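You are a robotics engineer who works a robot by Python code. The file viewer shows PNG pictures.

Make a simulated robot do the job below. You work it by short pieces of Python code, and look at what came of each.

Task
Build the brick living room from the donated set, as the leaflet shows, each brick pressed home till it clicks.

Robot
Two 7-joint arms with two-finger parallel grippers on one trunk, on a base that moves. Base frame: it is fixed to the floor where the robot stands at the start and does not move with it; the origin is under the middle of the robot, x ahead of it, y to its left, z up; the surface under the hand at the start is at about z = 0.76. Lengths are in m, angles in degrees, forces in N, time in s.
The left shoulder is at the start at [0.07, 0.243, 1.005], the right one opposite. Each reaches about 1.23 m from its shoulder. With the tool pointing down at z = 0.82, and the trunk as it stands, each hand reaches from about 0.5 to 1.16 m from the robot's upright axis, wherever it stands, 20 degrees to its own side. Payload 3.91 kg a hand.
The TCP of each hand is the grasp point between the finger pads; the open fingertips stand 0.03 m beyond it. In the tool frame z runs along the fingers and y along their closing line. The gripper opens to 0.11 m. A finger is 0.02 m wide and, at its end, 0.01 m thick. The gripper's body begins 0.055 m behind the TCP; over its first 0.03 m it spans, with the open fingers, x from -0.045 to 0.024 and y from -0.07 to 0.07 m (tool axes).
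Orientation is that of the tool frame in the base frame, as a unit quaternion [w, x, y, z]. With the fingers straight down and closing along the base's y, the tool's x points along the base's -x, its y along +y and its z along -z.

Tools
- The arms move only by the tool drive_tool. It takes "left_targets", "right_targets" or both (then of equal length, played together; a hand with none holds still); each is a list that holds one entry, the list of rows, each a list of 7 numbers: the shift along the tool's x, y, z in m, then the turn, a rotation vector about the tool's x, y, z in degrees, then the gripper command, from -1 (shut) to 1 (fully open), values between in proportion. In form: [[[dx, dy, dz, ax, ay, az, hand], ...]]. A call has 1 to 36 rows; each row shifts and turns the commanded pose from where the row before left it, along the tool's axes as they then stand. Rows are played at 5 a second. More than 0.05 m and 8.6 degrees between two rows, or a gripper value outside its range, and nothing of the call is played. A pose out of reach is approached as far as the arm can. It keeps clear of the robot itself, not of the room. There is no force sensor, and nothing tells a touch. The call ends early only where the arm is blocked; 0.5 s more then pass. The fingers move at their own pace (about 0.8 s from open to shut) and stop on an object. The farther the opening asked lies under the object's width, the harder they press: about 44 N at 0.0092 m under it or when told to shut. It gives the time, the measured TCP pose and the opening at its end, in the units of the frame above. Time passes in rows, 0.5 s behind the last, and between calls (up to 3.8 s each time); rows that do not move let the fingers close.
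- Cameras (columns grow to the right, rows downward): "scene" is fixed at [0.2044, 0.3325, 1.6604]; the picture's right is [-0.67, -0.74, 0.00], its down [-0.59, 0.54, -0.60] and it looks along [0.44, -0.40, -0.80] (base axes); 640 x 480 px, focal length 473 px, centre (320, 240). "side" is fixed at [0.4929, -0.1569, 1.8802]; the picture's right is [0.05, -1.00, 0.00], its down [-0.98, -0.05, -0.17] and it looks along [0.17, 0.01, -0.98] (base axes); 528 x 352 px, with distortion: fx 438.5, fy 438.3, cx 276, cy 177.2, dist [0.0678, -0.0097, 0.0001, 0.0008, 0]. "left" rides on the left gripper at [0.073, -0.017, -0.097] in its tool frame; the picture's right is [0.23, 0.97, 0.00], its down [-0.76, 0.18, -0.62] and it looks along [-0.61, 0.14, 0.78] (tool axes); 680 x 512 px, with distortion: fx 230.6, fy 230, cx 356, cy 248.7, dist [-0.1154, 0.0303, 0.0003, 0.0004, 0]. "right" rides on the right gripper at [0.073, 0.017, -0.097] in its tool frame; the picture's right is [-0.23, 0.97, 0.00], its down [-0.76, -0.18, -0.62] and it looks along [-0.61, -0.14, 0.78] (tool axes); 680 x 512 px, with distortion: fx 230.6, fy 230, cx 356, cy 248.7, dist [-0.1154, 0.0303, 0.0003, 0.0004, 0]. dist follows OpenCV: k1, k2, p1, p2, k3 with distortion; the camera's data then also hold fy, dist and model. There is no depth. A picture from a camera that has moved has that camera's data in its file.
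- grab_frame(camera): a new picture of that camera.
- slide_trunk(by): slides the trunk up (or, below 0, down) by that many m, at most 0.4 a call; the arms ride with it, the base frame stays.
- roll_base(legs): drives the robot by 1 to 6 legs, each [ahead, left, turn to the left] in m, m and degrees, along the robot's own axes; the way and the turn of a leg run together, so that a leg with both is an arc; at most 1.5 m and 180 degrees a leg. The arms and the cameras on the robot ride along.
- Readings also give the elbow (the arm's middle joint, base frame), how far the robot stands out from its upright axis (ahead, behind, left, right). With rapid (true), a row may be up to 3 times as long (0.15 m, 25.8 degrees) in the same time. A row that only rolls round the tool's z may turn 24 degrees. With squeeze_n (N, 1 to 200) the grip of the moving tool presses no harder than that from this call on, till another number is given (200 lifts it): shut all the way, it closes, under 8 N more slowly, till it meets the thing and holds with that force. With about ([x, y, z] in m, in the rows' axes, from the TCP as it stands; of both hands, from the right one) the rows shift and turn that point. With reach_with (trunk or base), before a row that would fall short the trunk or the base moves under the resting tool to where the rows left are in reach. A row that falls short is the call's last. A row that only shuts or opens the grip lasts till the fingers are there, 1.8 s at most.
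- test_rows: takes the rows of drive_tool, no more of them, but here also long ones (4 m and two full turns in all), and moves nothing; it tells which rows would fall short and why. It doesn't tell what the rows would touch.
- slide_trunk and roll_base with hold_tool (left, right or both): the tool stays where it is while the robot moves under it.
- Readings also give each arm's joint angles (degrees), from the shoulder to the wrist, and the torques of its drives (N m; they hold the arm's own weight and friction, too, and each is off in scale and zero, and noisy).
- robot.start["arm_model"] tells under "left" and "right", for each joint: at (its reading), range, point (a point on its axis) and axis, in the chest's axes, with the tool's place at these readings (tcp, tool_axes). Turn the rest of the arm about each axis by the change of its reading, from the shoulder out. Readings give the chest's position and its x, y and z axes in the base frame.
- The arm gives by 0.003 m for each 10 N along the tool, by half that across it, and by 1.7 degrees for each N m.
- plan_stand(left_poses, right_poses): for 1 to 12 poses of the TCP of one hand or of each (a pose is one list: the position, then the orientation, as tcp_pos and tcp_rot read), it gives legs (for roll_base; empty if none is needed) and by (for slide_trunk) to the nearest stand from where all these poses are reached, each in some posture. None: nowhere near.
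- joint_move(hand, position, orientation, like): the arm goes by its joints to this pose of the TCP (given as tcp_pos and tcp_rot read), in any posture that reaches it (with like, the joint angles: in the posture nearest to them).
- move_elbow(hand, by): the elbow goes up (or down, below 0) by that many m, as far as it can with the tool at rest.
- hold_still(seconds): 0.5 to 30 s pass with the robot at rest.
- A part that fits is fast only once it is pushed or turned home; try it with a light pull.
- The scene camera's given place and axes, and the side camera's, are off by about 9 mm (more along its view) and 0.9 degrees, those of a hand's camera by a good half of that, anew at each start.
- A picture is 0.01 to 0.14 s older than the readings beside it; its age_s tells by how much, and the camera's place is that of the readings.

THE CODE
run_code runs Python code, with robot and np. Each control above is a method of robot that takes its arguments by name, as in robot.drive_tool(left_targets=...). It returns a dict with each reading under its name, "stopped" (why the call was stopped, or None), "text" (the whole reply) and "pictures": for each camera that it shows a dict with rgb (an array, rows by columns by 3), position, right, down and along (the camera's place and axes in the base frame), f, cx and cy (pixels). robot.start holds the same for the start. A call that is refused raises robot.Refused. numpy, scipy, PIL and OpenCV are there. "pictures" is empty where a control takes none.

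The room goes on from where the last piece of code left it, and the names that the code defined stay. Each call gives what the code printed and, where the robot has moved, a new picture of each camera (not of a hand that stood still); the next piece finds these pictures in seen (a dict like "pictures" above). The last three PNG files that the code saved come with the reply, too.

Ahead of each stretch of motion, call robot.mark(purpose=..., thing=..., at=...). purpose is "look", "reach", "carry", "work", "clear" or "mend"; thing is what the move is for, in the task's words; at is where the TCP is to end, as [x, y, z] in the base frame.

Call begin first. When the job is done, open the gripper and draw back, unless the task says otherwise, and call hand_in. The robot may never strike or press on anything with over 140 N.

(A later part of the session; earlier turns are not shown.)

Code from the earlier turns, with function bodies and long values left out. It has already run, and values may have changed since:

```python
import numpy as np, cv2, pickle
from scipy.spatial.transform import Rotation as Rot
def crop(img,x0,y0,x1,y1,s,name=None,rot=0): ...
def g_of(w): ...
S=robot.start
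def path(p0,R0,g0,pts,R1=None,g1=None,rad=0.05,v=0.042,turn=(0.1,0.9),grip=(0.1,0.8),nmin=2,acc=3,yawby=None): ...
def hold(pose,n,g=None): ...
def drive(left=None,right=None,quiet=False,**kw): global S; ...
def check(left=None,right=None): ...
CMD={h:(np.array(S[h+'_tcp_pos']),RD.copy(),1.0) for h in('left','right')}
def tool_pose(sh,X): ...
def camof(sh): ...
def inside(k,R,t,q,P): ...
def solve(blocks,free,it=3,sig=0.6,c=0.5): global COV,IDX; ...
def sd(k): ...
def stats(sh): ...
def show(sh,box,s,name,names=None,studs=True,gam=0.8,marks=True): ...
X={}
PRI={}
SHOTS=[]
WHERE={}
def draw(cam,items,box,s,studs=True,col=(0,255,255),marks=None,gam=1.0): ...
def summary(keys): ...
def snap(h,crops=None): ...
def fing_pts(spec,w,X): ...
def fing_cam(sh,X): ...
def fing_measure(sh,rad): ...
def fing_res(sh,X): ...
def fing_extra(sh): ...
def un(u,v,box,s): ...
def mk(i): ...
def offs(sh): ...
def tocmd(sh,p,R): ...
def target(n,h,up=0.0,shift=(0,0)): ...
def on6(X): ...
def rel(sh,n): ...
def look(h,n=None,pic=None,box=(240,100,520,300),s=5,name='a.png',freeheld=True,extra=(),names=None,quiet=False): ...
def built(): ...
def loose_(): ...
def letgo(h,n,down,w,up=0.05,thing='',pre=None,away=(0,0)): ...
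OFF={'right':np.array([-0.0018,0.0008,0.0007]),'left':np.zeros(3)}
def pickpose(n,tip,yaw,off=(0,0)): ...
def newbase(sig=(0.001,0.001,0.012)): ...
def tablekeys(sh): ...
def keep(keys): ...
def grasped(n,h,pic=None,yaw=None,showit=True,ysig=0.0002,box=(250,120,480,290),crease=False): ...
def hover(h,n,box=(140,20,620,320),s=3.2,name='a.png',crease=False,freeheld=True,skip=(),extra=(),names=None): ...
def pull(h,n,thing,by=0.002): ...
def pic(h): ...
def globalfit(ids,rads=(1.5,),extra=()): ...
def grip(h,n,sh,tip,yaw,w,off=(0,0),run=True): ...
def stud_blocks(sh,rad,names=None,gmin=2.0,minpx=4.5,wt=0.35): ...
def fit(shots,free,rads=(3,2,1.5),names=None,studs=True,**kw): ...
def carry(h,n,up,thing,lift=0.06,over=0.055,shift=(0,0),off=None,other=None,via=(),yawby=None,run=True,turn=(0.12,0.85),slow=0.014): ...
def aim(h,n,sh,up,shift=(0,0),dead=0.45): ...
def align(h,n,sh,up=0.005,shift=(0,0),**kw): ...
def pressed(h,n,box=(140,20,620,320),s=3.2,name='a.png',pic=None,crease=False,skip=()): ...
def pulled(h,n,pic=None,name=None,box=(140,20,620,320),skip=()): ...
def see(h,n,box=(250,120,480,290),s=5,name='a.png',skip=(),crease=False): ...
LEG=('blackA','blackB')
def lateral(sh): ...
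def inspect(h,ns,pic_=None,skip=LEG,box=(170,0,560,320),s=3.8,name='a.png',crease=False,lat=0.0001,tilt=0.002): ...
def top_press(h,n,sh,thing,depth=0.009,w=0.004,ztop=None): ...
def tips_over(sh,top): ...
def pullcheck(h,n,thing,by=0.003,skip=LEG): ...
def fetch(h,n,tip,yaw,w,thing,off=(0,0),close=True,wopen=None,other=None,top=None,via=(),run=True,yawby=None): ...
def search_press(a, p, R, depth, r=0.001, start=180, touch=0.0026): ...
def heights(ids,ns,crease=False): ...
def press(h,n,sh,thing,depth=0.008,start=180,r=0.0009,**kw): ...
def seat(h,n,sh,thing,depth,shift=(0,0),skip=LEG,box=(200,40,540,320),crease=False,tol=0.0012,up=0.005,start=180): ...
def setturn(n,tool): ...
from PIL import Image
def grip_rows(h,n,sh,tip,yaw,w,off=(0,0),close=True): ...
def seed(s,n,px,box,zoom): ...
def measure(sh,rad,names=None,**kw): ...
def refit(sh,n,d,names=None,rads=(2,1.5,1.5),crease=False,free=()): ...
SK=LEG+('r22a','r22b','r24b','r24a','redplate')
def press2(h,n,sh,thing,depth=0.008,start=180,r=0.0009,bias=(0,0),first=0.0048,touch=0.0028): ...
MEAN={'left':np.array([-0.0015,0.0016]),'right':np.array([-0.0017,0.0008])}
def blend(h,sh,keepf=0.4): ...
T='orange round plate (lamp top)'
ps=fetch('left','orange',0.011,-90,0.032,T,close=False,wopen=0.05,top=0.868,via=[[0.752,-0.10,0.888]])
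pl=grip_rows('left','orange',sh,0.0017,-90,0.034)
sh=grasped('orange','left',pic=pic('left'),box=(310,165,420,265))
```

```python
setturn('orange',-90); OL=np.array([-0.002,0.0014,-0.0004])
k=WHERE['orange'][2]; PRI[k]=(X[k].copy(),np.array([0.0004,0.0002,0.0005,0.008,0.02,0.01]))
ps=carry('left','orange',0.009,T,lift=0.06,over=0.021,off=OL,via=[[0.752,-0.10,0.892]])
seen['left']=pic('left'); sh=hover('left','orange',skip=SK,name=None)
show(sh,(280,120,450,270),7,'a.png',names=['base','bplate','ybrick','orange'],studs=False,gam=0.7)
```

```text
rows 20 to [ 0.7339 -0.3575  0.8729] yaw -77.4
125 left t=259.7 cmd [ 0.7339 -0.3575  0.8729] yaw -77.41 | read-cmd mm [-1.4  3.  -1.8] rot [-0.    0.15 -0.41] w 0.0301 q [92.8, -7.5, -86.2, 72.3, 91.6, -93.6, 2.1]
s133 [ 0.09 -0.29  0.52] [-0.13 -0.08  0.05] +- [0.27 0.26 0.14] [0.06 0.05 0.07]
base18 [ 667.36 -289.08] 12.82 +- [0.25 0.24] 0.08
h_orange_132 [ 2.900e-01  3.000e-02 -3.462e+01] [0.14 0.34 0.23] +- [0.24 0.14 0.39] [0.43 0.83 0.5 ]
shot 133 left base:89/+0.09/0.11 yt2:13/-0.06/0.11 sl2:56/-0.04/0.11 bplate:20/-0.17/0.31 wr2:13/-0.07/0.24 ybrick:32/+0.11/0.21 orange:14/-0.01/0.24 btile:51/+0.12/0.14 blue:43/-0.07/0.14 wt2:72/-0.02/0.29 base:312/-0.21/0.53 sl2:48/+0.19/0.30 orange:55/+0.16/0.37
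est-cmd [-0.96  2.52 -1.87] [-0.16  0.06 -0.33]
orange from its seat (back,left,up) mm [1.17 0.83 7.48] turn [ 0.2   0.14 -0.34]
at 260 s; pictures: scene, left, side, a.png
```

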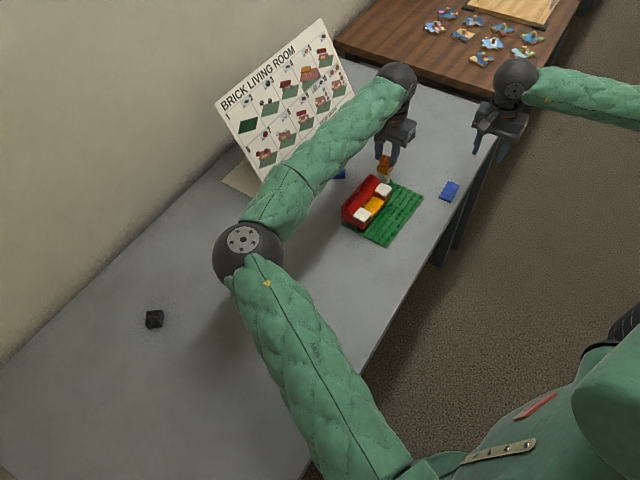

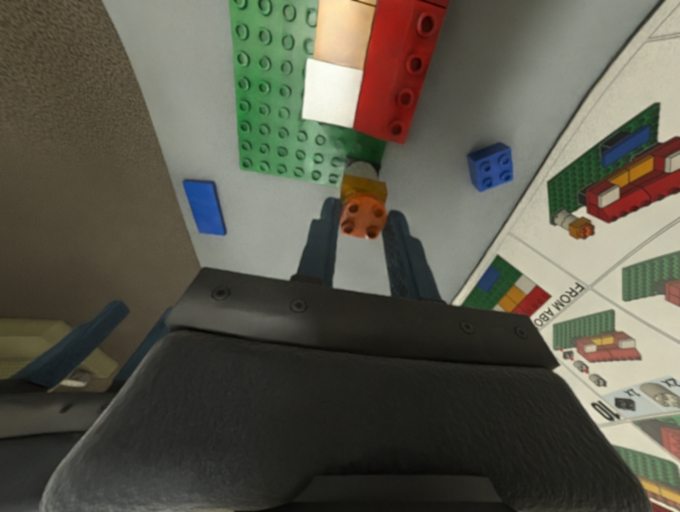

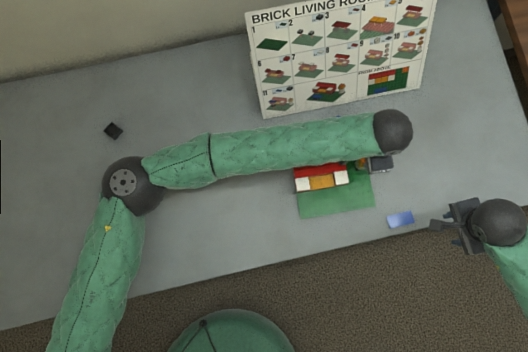

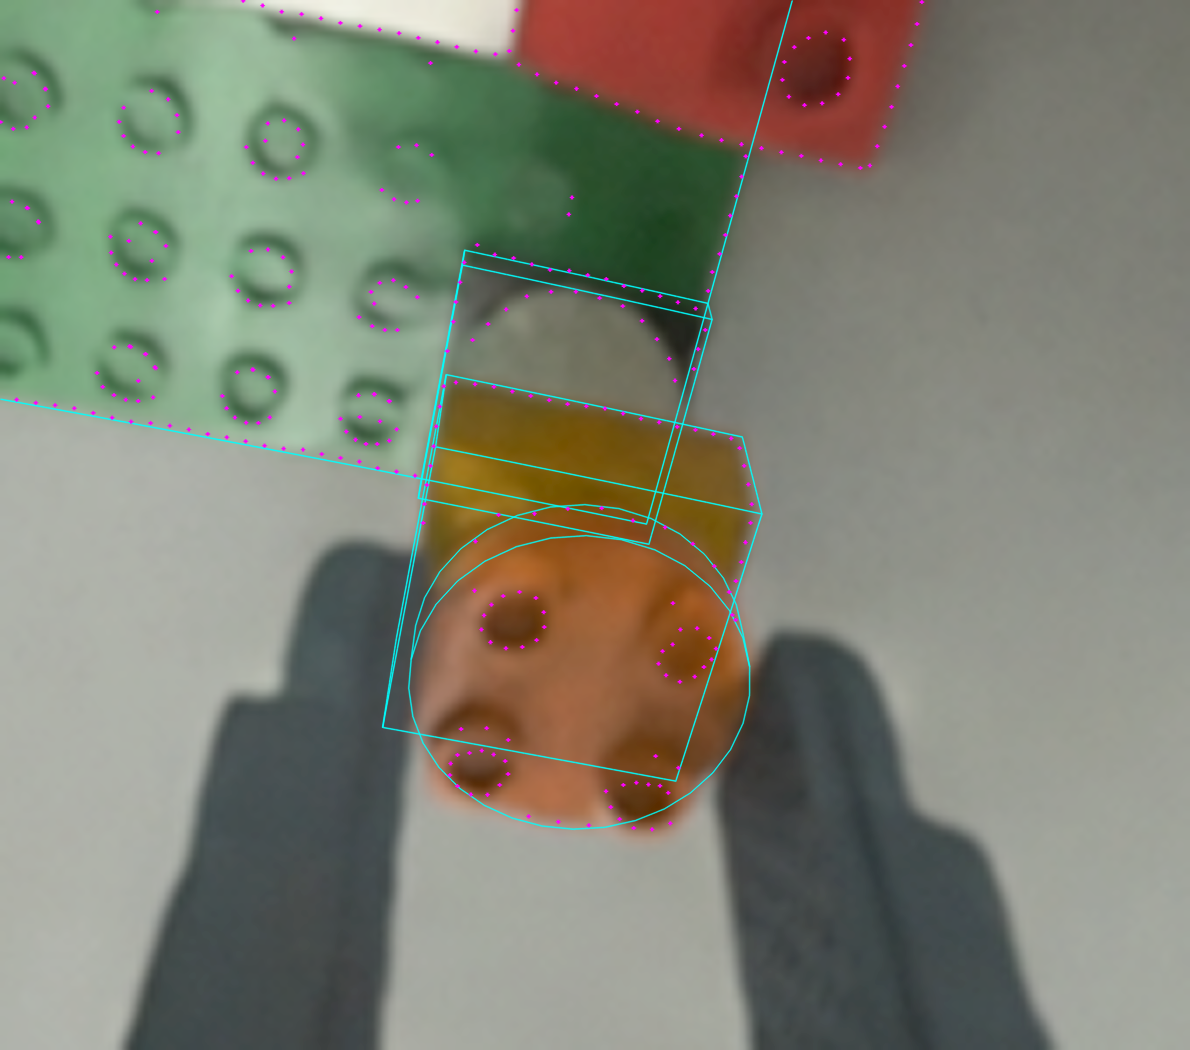

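```python
MEAN['left']=np.array([-0.0019,0.0016])
b=blend('left',sh); st=np.degrees(np.arctan2(-b[1],-b[0]))
press2('left','orange',sh,T,depth=0.009,start=st,r=0.0009,first=0.0048,bias=b,touch=0.0027)
sh=pressed('left','orange',pic=pic('left'),skip=SK,name=None)
show(sh,(280,120,450,270),7,'a.png',names=['base','bplate','ybrick','orange'],studs=False,gam=0.7)
```

```text
bias [0.67 0.41]
126 left t=262.3 cmd [ 0.7335 -0.358   0.8565] yaw -77.41 | read-cmd mm [-2.7  1.8  5.5] rot [-0.    0.15 -0.24] w 0.0301 q [92.1, -7.7, -86.5, 72.2, 91.0, -93.3, 2.2]
[45.47, 2.98, 7.96, -5.14, -0.48, 0.59, -0.09]
h_orange_132 [  0.24   0.05 -34.64] [0.18 0.29 0.14] +- [0.25 0.14 0.39] [0.43 0.84 0.5 ]
shot 134 left base:91/+0.13/0.14 yt2:12/-0.07/0.16 sl2:60/+0.02/0.15 bplate:20/-0.30/0.38 wr2:14/-0.17/0.37 ybrick:31/+0.23/0.33 orange:12/+0.25/0.32 wt2:76/-0.09/0.21 base:358/-0.11/0.44 sl2:45/+0.01/0.29 orange:52/+0.10/0.37
est-cmd [-1.52  1.7   6.35] [-0.13 -0.03  0.03]
orange from its seat (back,left,up) mm [ 0.03 -0.21 -0.8 ] turn [ 0.17 -0.   -0.06]
at 262 s; pictures: scene, left, side, a.png
```

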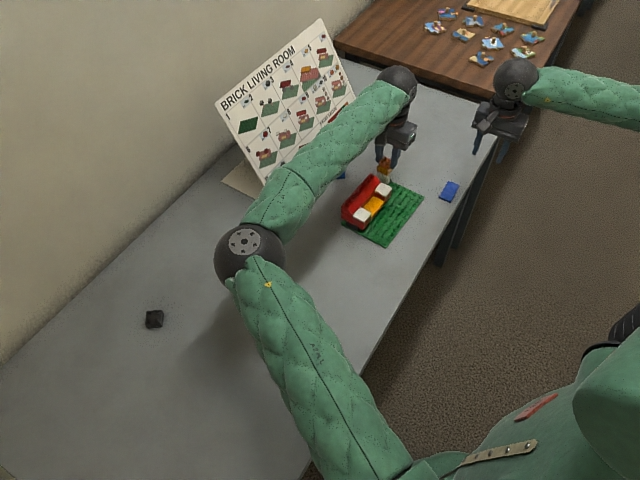

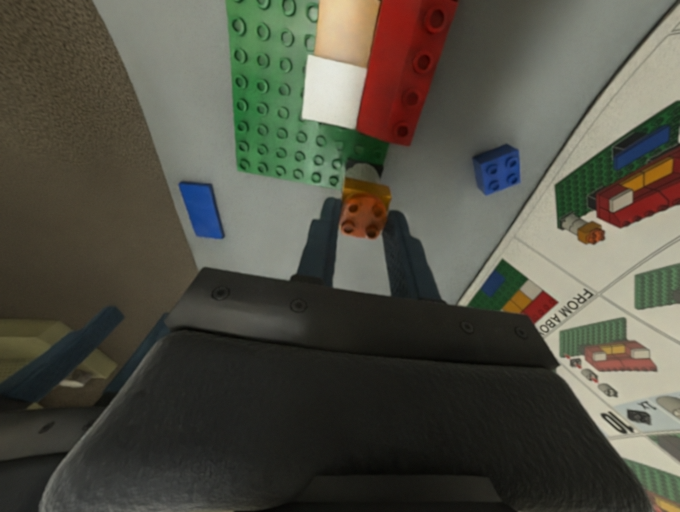

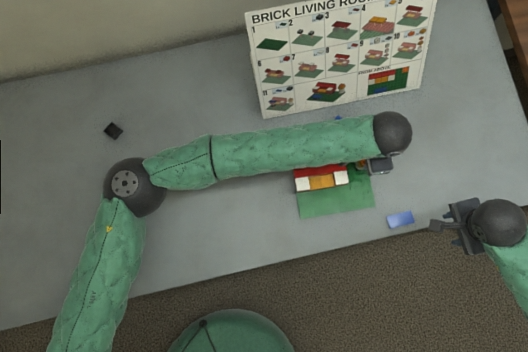

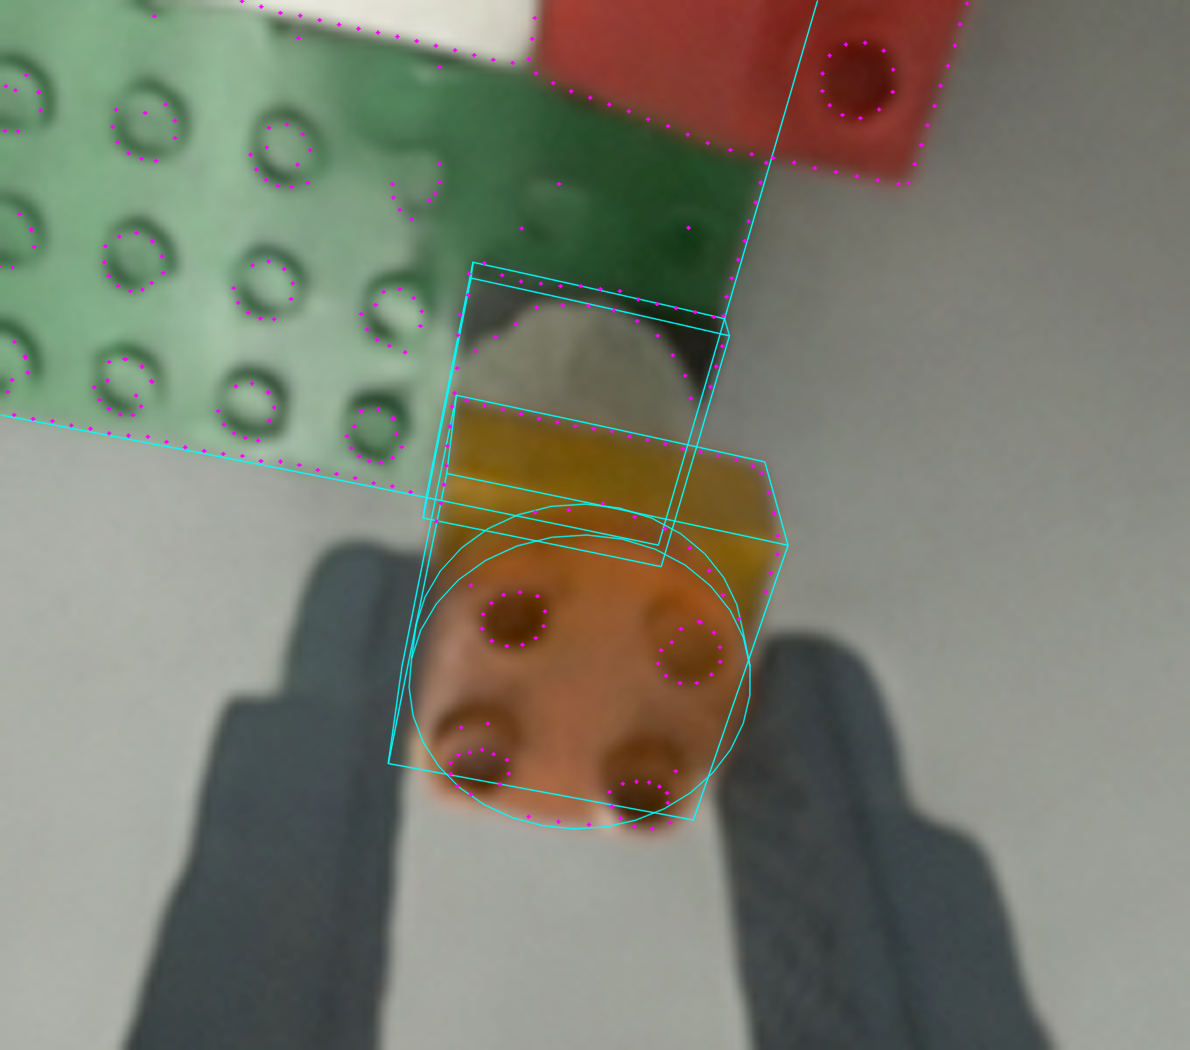

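```python
z0=np.array(S['left_tcp_pos'])
ok,sh=pullcheck('left','orange',T,by=0.0012,skip=SK); print(np.array(S['left_tcp_pos'])-z0)
```

```text
127 left t=263.3 cmd [ 0.7335 -0.358   0.8667] yaw -77.41 | read-cmd mm [-2.6  2.3 -1.5] rot [-0.    0.15 -0.41] w 0.0301 q [92.2, -7.5, -86.2, 72.6, 91.0, -93.5, 2.3]
shot 135 left base:92/+0.13/0.14 yt2:12/+0.01/0.23 sl2:59/+0.02/0.15 bplate:18/-0.28/0.32 wr2:13/-0.19/0.36 ybrick:31/+0.42/0.44 orange:13/+0.21/0.28 wt2:74/-0.06/0.17 base:365/-0.16/0.50 sl2:48/+0.18/0.28 orange:48/+0.30/0.36
orange from its seat (back,left,up) mm [ 0.04 -0.34 -0.69] turn [0.68 0.01 0.11]
hand rose over the table by 2.21 +- 0.15 mm, over the model by 0.13 mm
HOLDS
[1.0e-04 5.0e-04 3.2e-03]
at 263 s; pictures: scene, side
```

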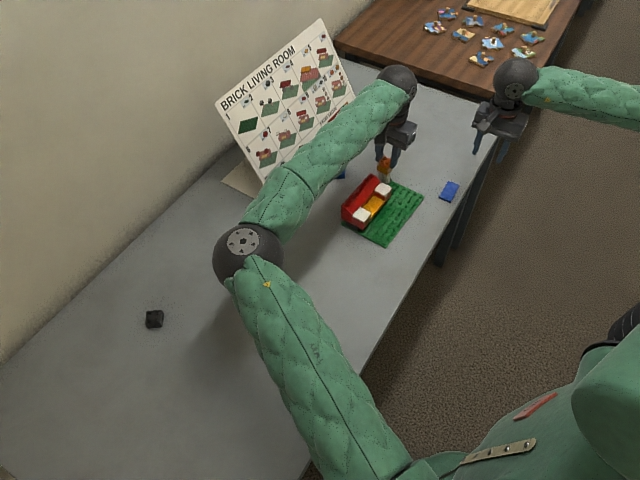

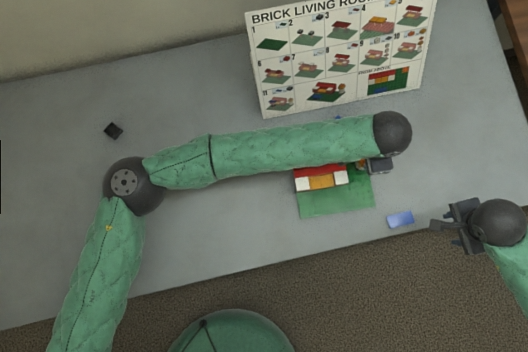

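```python
letgo('left','orange',0.0027,0.042,thing=T,up=0.03); newbase()
si=inspect('left',['orange'],pic('left'),skip=SK,box=(280,110,450,270),s=6,name='b.png')
T='black brick (table leg)'
print(np.degrees(X['blackC'][2]))
ps=fetch('left','blackC',0.0105,0,0.032,T,top=0.862,via=[[0.745,-0.15,0.893]])
sh=grasped('blackC','left',pic=pic('left'),box=(290,150,450,280))
```

```text
128 left t=264.8 cmd [ 0.7335 -0.358   0.894 ] yaw -77.41 | read-cmd mm [-2.6  1.5 -1.1] rot [-0.    0.15  0.08] w 0.0424 q [93.5, -7.7, -84.6, 72.0, 91.8, -95.3, 2.7]
s136 [ 0.51  0.07 -0.04] [-0.06 -0.09 -0.01] +- [0.34 0.34 0.18] [0.07 0.06 0.08]
base19 [ 666.87 -288.29] 12.63 +- [0.32 0.32] 0.1
d_orange_136 [-0.02 -0.01 -0.53] [ 0. -0.  0.] +- [0.09 0.1  0.41] [0.11 0.11 0.11]
shot 136 left base:84/-0.00/0.09 yt2:13/-0.28/0.28 sl2:49/-0.06/0.15 bplate:16/-0.25/0.26 wr2:11/-0.14/0.33 ybrick:33/+0.02/0.09 orange:21/+0.13/0.44 btile:46/+0.05/0.09 blue:43/-0.05/0.19 wt2:62/-0.02/0.17 base:126/-0.65/0.78 sl2:46/+0.20/0.21 orange:50/+0.27/0.42
est-cmd [-2.48  1.41 -0.79]
-36.25077476914778
rows 24 to [0.7864 0.2844 0.8004] yaw -36.3
129 left t=270.8 cmd [0.7864 0.2844 0.8004] yaw -36.25 | read-cmd mm [-2.3  0.5 -2.4] rot [-0.18  0.18  0.14] w 0.0301 q [86.3, 52.2, -86.4, 102.5, 87.9, -90.7, 14.0]
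before closing: part in hand [ -0.41   2.22 -39.06] rel yaw -0.06
s137 [-0.1  -0.09  0.16] [-0.08 -0.01 -0.02] +- [0.69 0.79 0.46] [0.05 0.11 0.08]
h_blackC_137 [-4.200e-01 -1.000e-02 -3.891e+01] [ 0.25  0.05 -0.02] +- [0.26 0.17 0.45] [0.22 0.24 0.22]
shot 137 left blackC:32/-0.04/0.10 blue:9/+0.08/0.14
est-cmd [-1.89  0.61 -2.88] tips over table 8.92
at 271 s; pictures: scene, left, side, b.png, g.png
```

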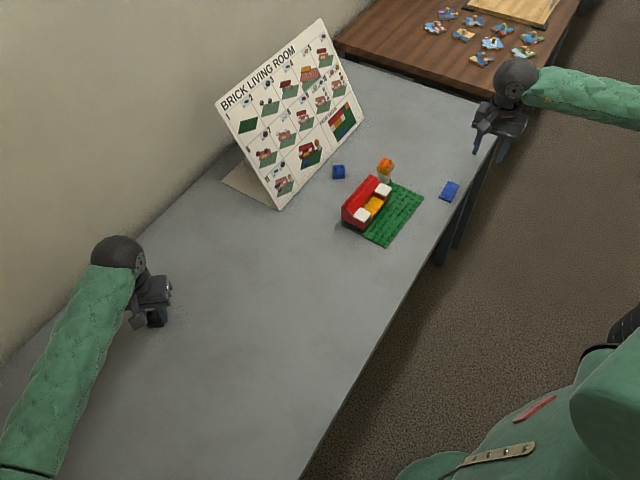

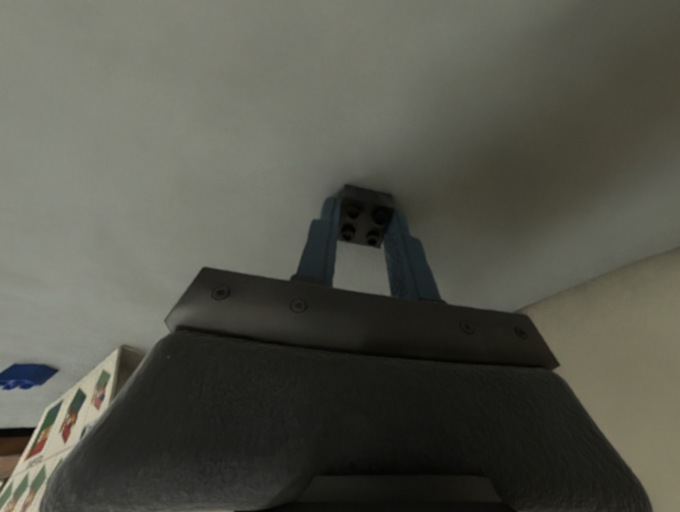

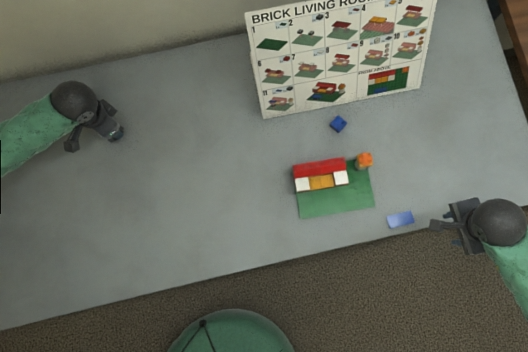

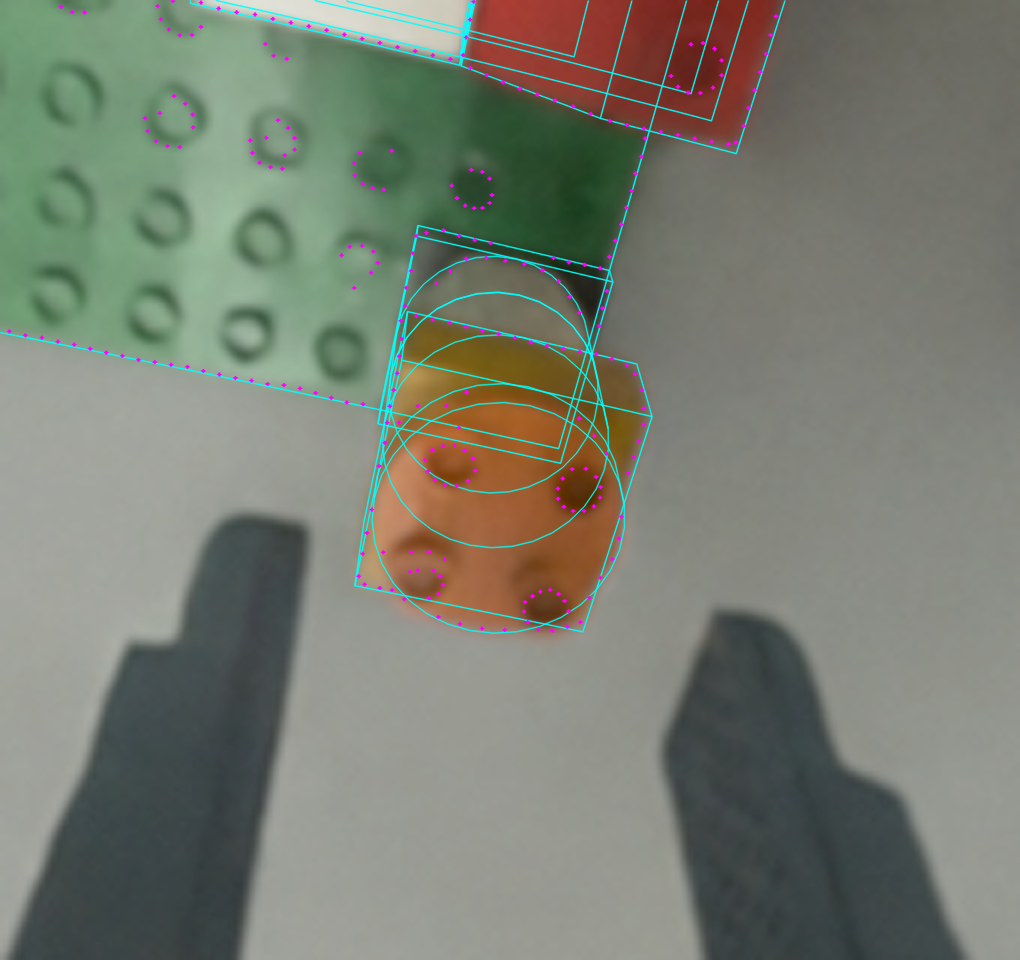

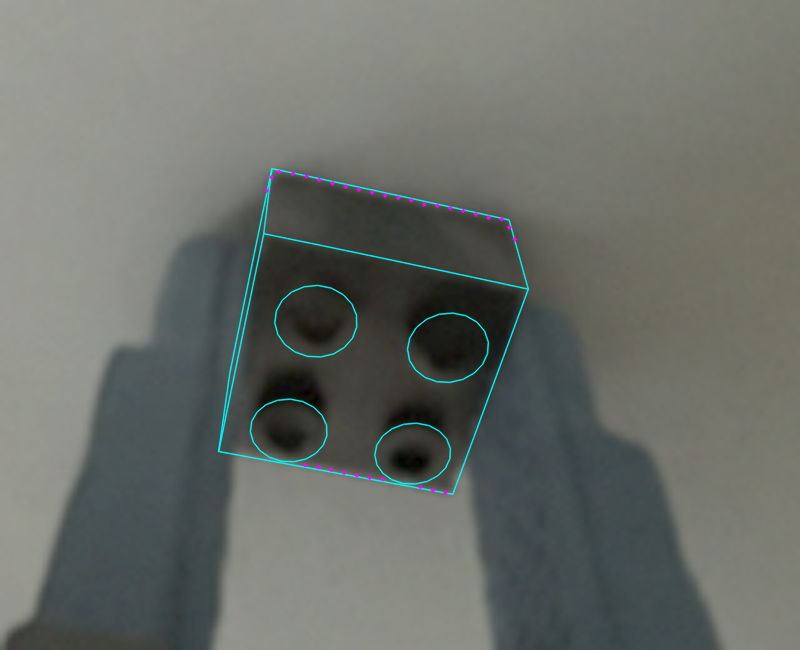

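```python
setturn('blackC',0); OL=np.array([-0.0012,0.002,-0.0016])
ps=carry('left','blackC',0.009,T,lift=0.05,over=0.058,off=OL,via=[[0.635,-0.11,0.872]])
SK=LEG
seen['left']=pic('left'); sh=hover('left','blackC',skip=SK,name=None)
show(sh,(150,100,520,330),3.8,'a.png',names=[n for n in built() if n not in LEG]+['blackC'],studs=False,gam=0.7)
```

```text
rows 22 to [ 0.6146 -0.2693  0.8145] yaw 12.7
130 left t=275.7 cmd [ 0.6146 -0.2693  0.8145] yaw 12.65 | read-cmd mm [-3.2  1.8 -0.6] rot [ 0.11  0.2  -0.25] w 0.0301 q [90.2, 3.6, -89.8, 98.8, 89.8, -89.8, 107.7]
s138 [-0.14 -0.53  0.33] [-0.07 -0.03 -0.06] +- [0.31 0.31 0.14] [0.08 0.1  0.08]
base19 [ 666.89 -288.02] 12.69 +- [0.29 0.28] 0.09
h_blackC_137 [-4.700e-01  2.000e-02 -3.876e+01] [ 0.25  0.04 -0.04] +- [0.18 0.14 0.31] [0.28 0.45 0.22]
shot 138 left base:131/-0.03/0.14 blackC:36/-0.09/0.13 redplate:22/+0.26/0.26 yt1:13/-0.16/0.16 yt2:4/-0.28/0.28 btile:31/+0.00/0.07 base:251/+0.11/0.24
est-cmd [-2.72  1.51 -1.32] [ 0.1   0.13 -0.3 ]
blackC from its seat (back,left,up) mm [-1.76 -0.23  9.43] turn [ 0.12  0.1  -0.37]
at 276 s; pictures: scene, left, side, a.png
```

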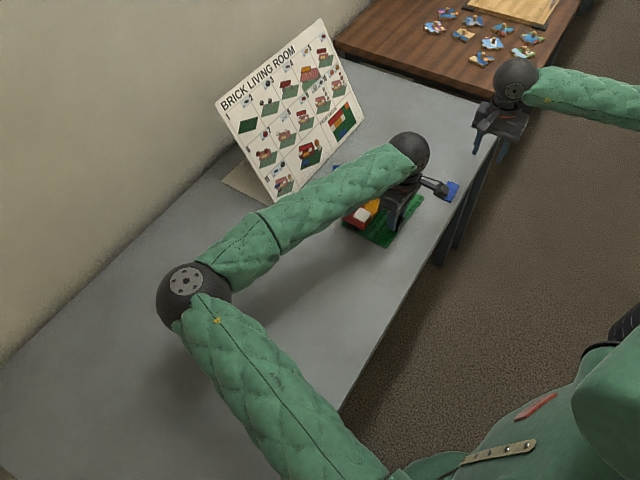

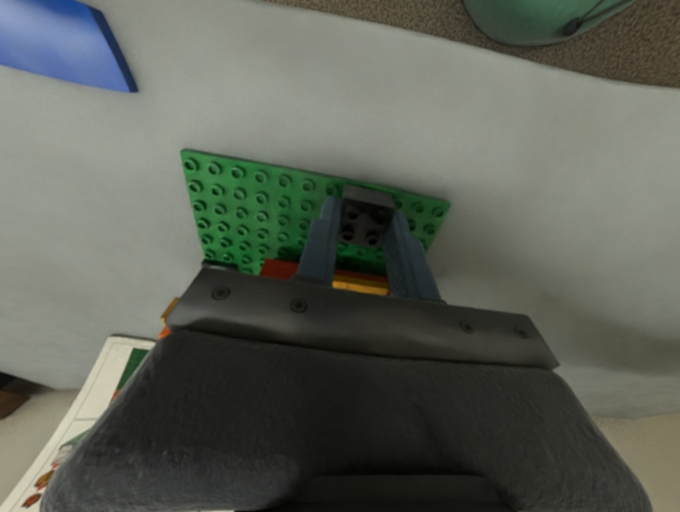

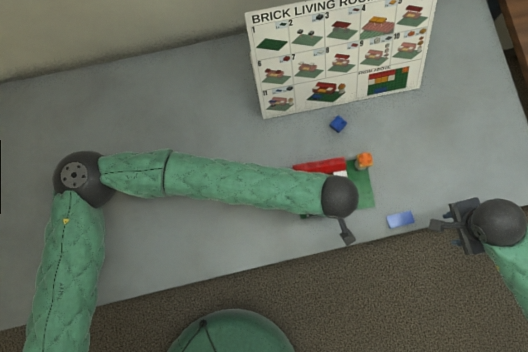

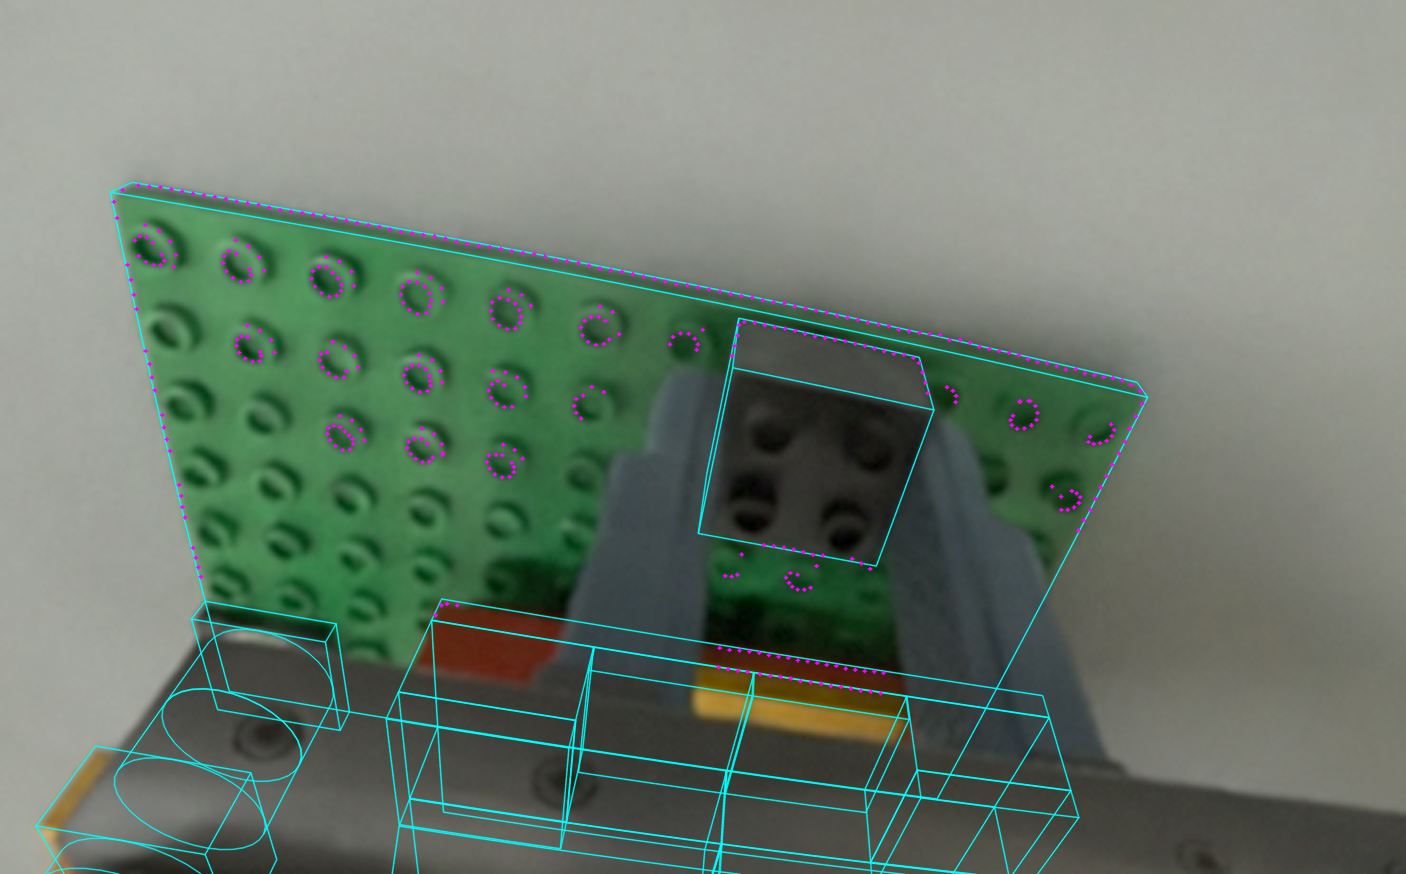

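```python
MEAN['left']=np.array([-0.0016,0.0019])
sh=align('left','blackC',sh,up=0.0056,shift=blend('left',sh),skip=SK,name=None)
e=sh['rel'][0]
if np.linalg.norm(e[:2])<0.002:
    b=blend('left',sh); st=np.degrees(np.arctan2(-b[1],-b[0]))
    press2('left','blackC',sh,T,depth=0.009,start=st,r=0.0009,first=0.0049,bias=b,touch=0.0028)
    sh=pressed('left','blackC',pic=pic('left'),skip=SK,name=None)
show(sh,(280,140,460,280),7,'a.png',names=['base','blackC'],studs=False,gam=0.6)
```

```text
bias [-0.71 -0.08]
131 left t=277.1 cmd [ 0.6156 -0.2689  0.8107] yaw 12.65 | read-cmd mm [-1.4  1.2 -1.3] rot [ 0.11  0.2  -0.25] w 0.0301 q [90.0, 3.5, -89.9, 98.6, 89.6, -89.7, 107.5]
s139 [-0.7  -0.83  0.13] [-0.07  0.02 -0.06] +- [0.31 0.31 0.13] [0.08 0.1  0.08]
base19 [ 666.95 -287.94] 12.71 +- [0.29 0.28] 0.09
h_blackC_137 [-4.000e-01  1.000e-02 -3.882e+01] [ 0.26  0.05 -0.04] +- [0.18 0.14 0.31] [0.28 0.45 0.22]
shot 139 left base:133/+0.00/0.11 blackC:36/-0.04/0.09 redplate:21/+0.23/0.23 yt1:13/-0.09/0.09 yt2:5/-0.13/0.13 btile:29/-0.01/0.07 base:259/+0.08/0.21
est-cmd [-1.86  0.93 -1.46] [ 0.09  0.11 -0.28]
blackC from its seat (back,left,up) mm [ 0.02 -0.91  5.4 ] turn [ 0.12  0.09 -0.38]
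bias [-0.28 -0.53]
132 left t=279.7 cmd [ 0.6152 -0.2686  0.7963] yaw 12.65 | read-cmd mm [-4.5  1.8  8.3] rot [ 0.12  0.09 -0.14] w 0.0301 q [89.5, 3.5, -90.2, 98.5, 89.0, -89.5, 107.5]
[42.26, 1.09, 7.69, -5.62, -0.84, 1.19, -0.04]
h_blackC_137 [ -0.18   0.05 -38.82] [ 0.24  0.07 -0.03] +- [0.2  0.14 0.31] [0.28 0.45 0.22]
shot 140 left base:132/+0.00/0.14 blackC:35/+0.14/0.18 redplate:18/+0.24/0.24 base:248/+0.11/0.23
est-cmd [-1.86  1.63  7.34] [ 0.    0.08 -0.06]
blackC from its seat (back,left,up) mm [ 0.11  0.12 -0.2 ] turn [ 0.    0.1  -0.14]
at 280 s; pictures: scene, left, side, a.png
```

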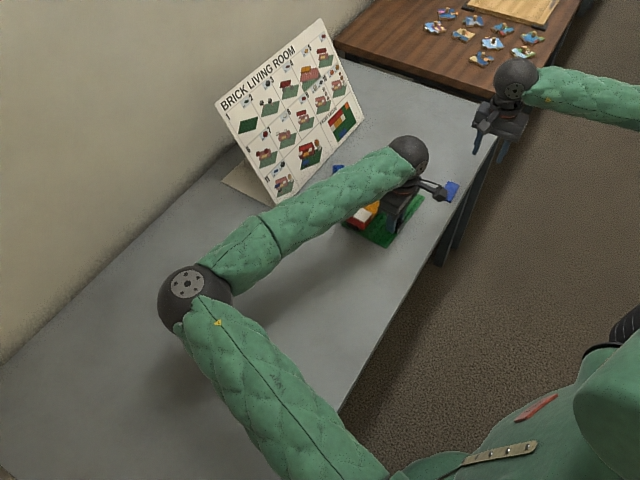

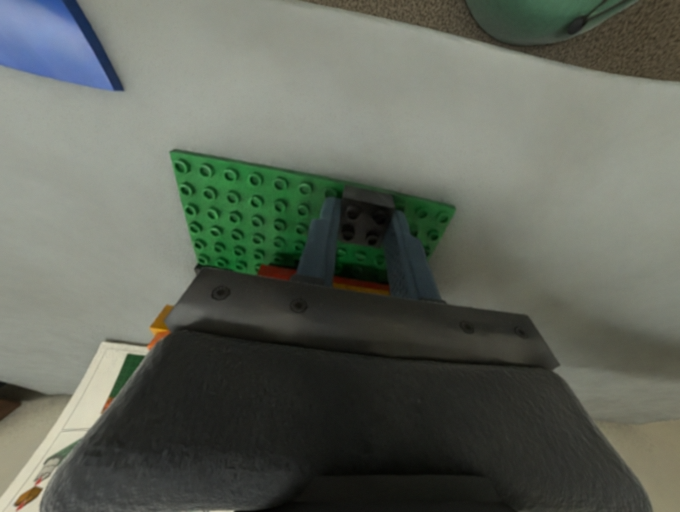

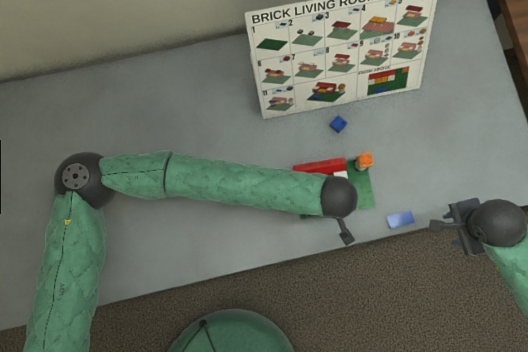

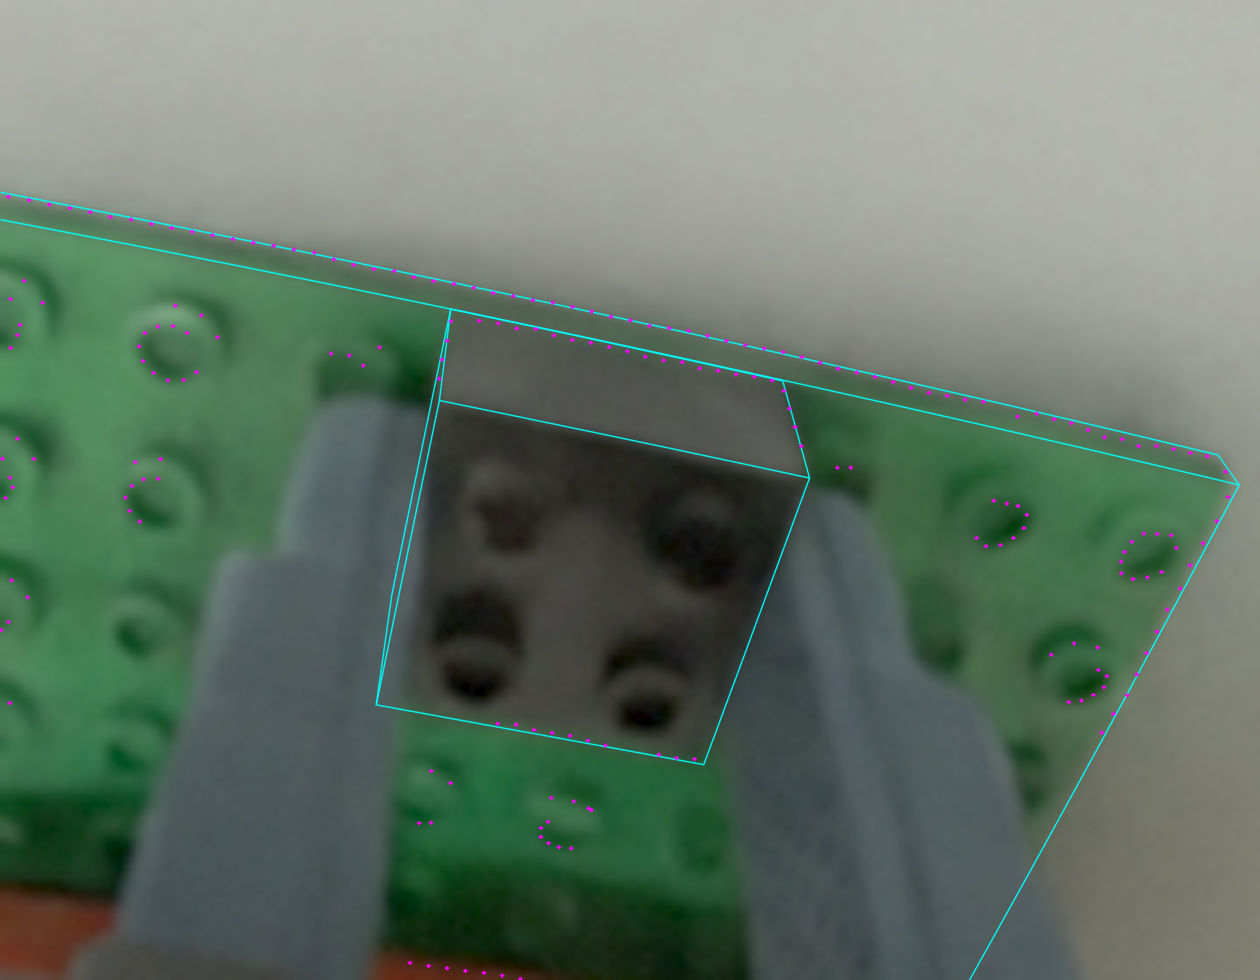

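```python
z0=np.array(S['left_tcp_pos'])
ok,sh=pullcheck('left','blackC',T,by=0.0022,skip=SK); print(np.array(S['left_tcp_pos'])-z0)
```

```text
133 left t=281.0 cmd [ 0.6152 -0.2686  0.8075] yaw 12.65 | read-cmd mm [-2.8  1.2 -0.1] rot [ 0.08  0.43 -0.25] w 0.0301 q [89.6, 3.6, -89.8, 98.7, 89.3, -89.7, 107.5]
shot 141 left base:128/-0.03/0.31 blackC:36/+0.09/0.19 redplate:20/+0.28/0.28 base:247/-0.03/0.71
blackC from its seat (back,left,up) mm [ 1.16  0.83 -0.43] turn [-0.84 -0.33  0.08]
hand rose over the table by 3.22 +- 0.63 mm, over the model by -0.24 mm
HOLDS
[ 0.0017 -0.0006  0.0028]
at 281 s; pictures: scene, side
```

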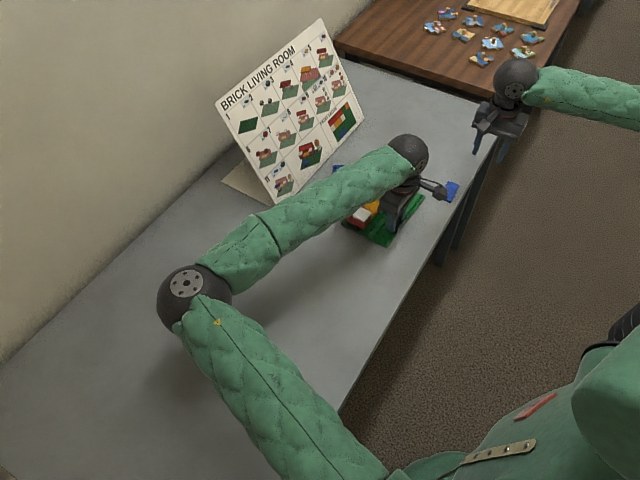

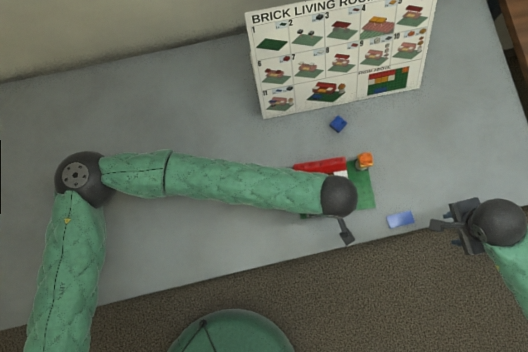

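```python
prev=SHOTS[140]; sk='s%d'%sh['id']; Rp,tp=tool_pose(prev,X)
X[sk]=np.r_[tp-sh['t0'],Rot.from_matrix(Rp@sh['R0'].T).as_rotvec()]; PRI[sk]=(X[sk].copy(),np.r_[[0.004]*3,[0.015]*3])
fit([sh],[sk],rads=(1.5,1.5,1.5),names=['base']); fit([sh],[sk,WHERE['blackC'][2]],rads=(1.5,1.5),names=['base','blackC']); stats(sh); sh['rel']=rel(sh,'blackC')
a=crop(camof(prev).rgb,160,130,480,290,4); b=crop(camof(sh).rgb,160,130,480,290,4)
Image.fromarray((255*(np.vstack([a,b])/255.)**0.7).astype(np.uint8)).save('a.png')
print(cv2.phaseCorrelate(np.float32(camof(prev).rgb[150:250,170:310].mean(2)),np.float32(camof(sh).rgb[150:250,170:310].mean(2))))
```

```text
shot 141 left base:117/+0.05/0.28 blackC:36/+0.10/0.20 base:257/+0.13/0.24
blackC from its seat (back,left,up) mm [0.16 0.21 0.16] turn [-0.13 -0.64 -0.13]
((0.3721737580948741, -0.6145725067450769), 0.9006135482258267)
at 281 s; pictures: a.png
```

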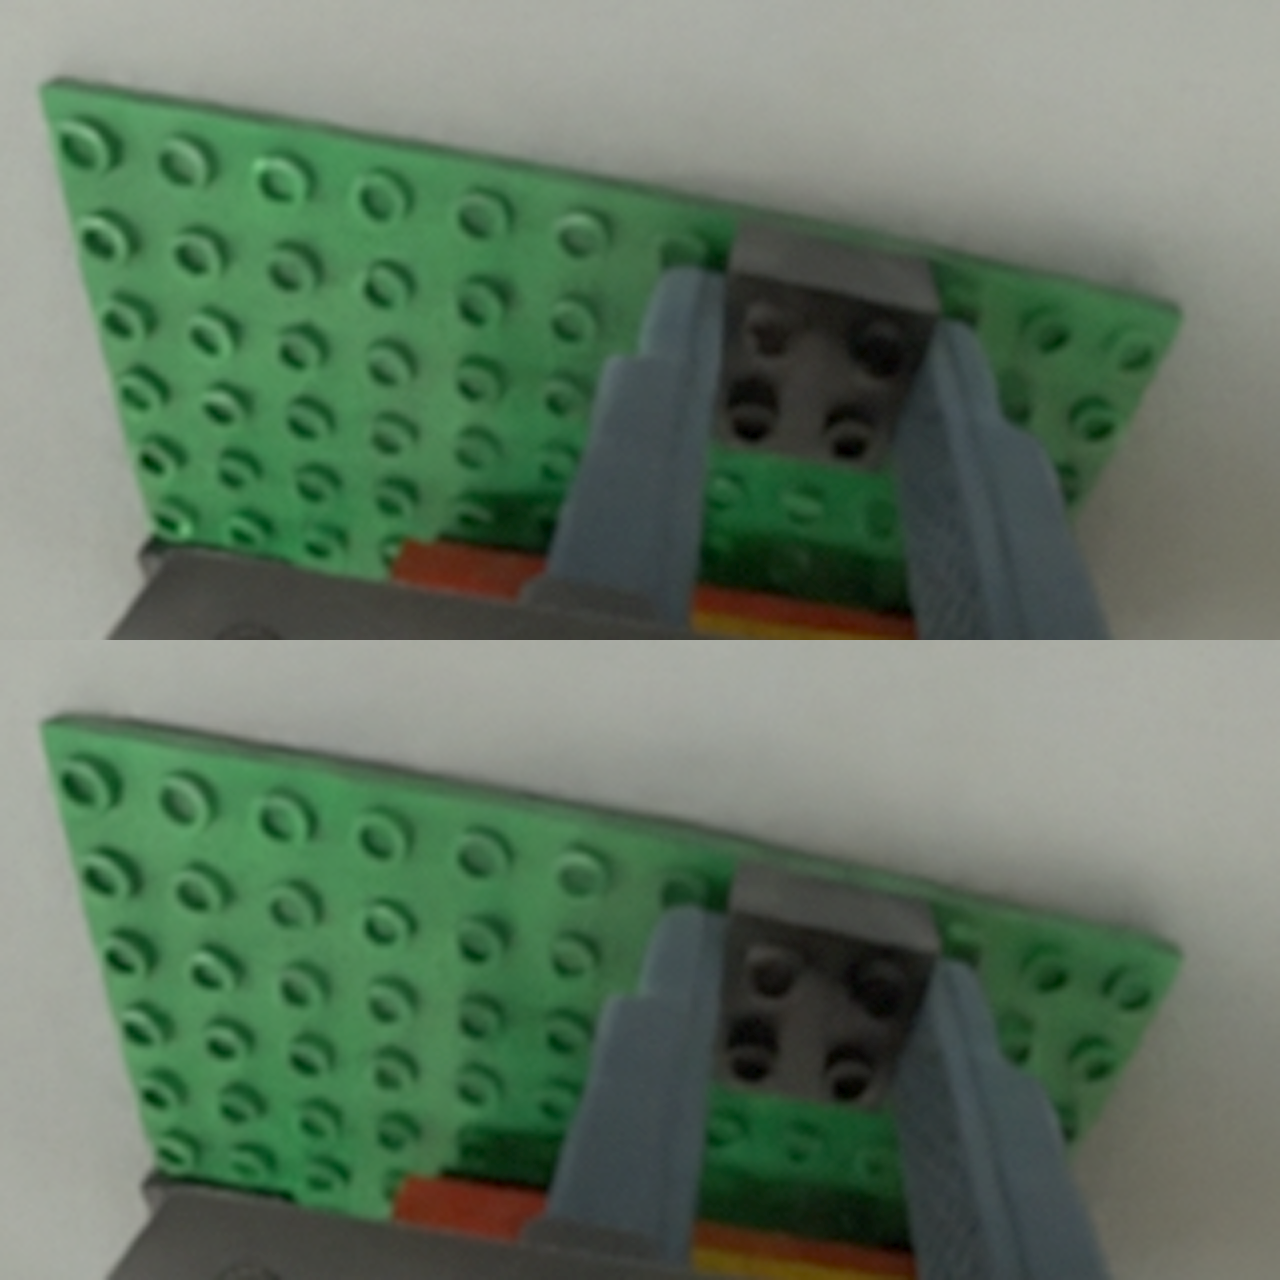

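```python
letgo('left','blackC',0.003,0.042,thing=T,up=0.055); newbase()
si=inspect('left',['blackC'],pic('left'),skip=SK,box=(200,120,480,300),s=4.5,name='b.png')
c=CMD['left']; pl=path(*c,[[0.60,-0.17,0.875],[0.57,0.10,0.92]],None,g_of(0.07))
T='blue tile (table top)'
p,R=pickpose('btile',0.010,-90); p=p-OFF['right']; c=CMD['right']
pr=hold(c,2)+path(*c,[[p[0],p[1],0.855],p+[0,0,0.012]],R,g_of(0.05),rad=0.04)+[(p+[0,0,0.012*f],R,g_of(0.05)) for f in(0.45,0.1,0)]
print(len(pl),len(pr),check(left=pl,right=pr)); robot.mark(purpose='reach',thing=T,at=[float(v) for v in p]); drive(left=pl,right=pr)
seen['right']=pic('right'); sh=see('right','btile',box=(280,110,460,290),s=6,name='a.png',skip=SK)
```

```text
134 left t=283.7 cmd [ 0.6152 -0.2686  0.8595] yaw 12.65 | read-cmd mm [-3.6  2.  -2.5] rot [-0.02  0.3  -0.25] w 0.0427 q [92.9, 3.7, -87.3, 98.7, 92.9, -91.9, 107.5]
s142 [0.7  0.46 0.34] [0.02 0.01 0.03] +- [0.42 0.4  0.21] [0.07 0.09 0.09]
base20 [ 666.1  -288.98] 12.31 +- [0.41 0.38] 0.12
d_blackC_142 [-0.    0.05  0.28] [-0.01 -0.   -0.  ] +- [0.1  0.09 0.52] [0.11 0.11 0.11]
shot 142 left base:112/-0.02/0.12 blackC:45/+0.15/0.23 redplate:24/-0.11/0.15 yt1:27/-0.26/0.26 yt2:14/-0.30/0.30 bplate:20/+0.20/0.22 wr2:16/-0.01/0.22 btile:51/-0.06/0.09 wt1:5/-0.39/0.39 base:156/+0.08/0.23
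est-cmd [-2.8   2.22 -2.54]
12 11 True
135 left t=286.7 cmd [0.57 0.1  0.92] yaw 12.65 | read-cmd mm [-2.3  2.1 -5.9] rot [-0.14  0.4  -0.14] w 0.0704 q [94.3, 44.4, -81.4, 128.5, 99.5, -96.6, 97.4]
135 right t=286.7 cmd [ 0.5979 -0.459   0.7974] yaw -72.52 | read-cmd mm [-1.9  0.2  2.2] rot [-0.04 -0.25 -0.23] w 0.0502 q [87.8, 80.4, -88.9, 123.3, -91.3, 89.1, -64.3]
s143 [ 0.88 -0.04 -0.88] [-0.08  0.08 -0.03] +- [0.36 0.33 0.18] [0.09 0.08 0.09]
btile [ 596.2  -457.74] 17.1 +- [0.36 0.34] 0.17
shot 143 right base:64/+0.01/0.09 bplate:6/+0.26/0.26 btile:107/+0.01/0.14 base:161/-0.29/0.30
est-cmd [-1.45  0.73  1.32] part in hand [ -0.68  -0.08 -40.12] rel yaw 89.86 tips over table 10.12
at 287 s; pictures: scene, right, left, side, b.png, a.png
```

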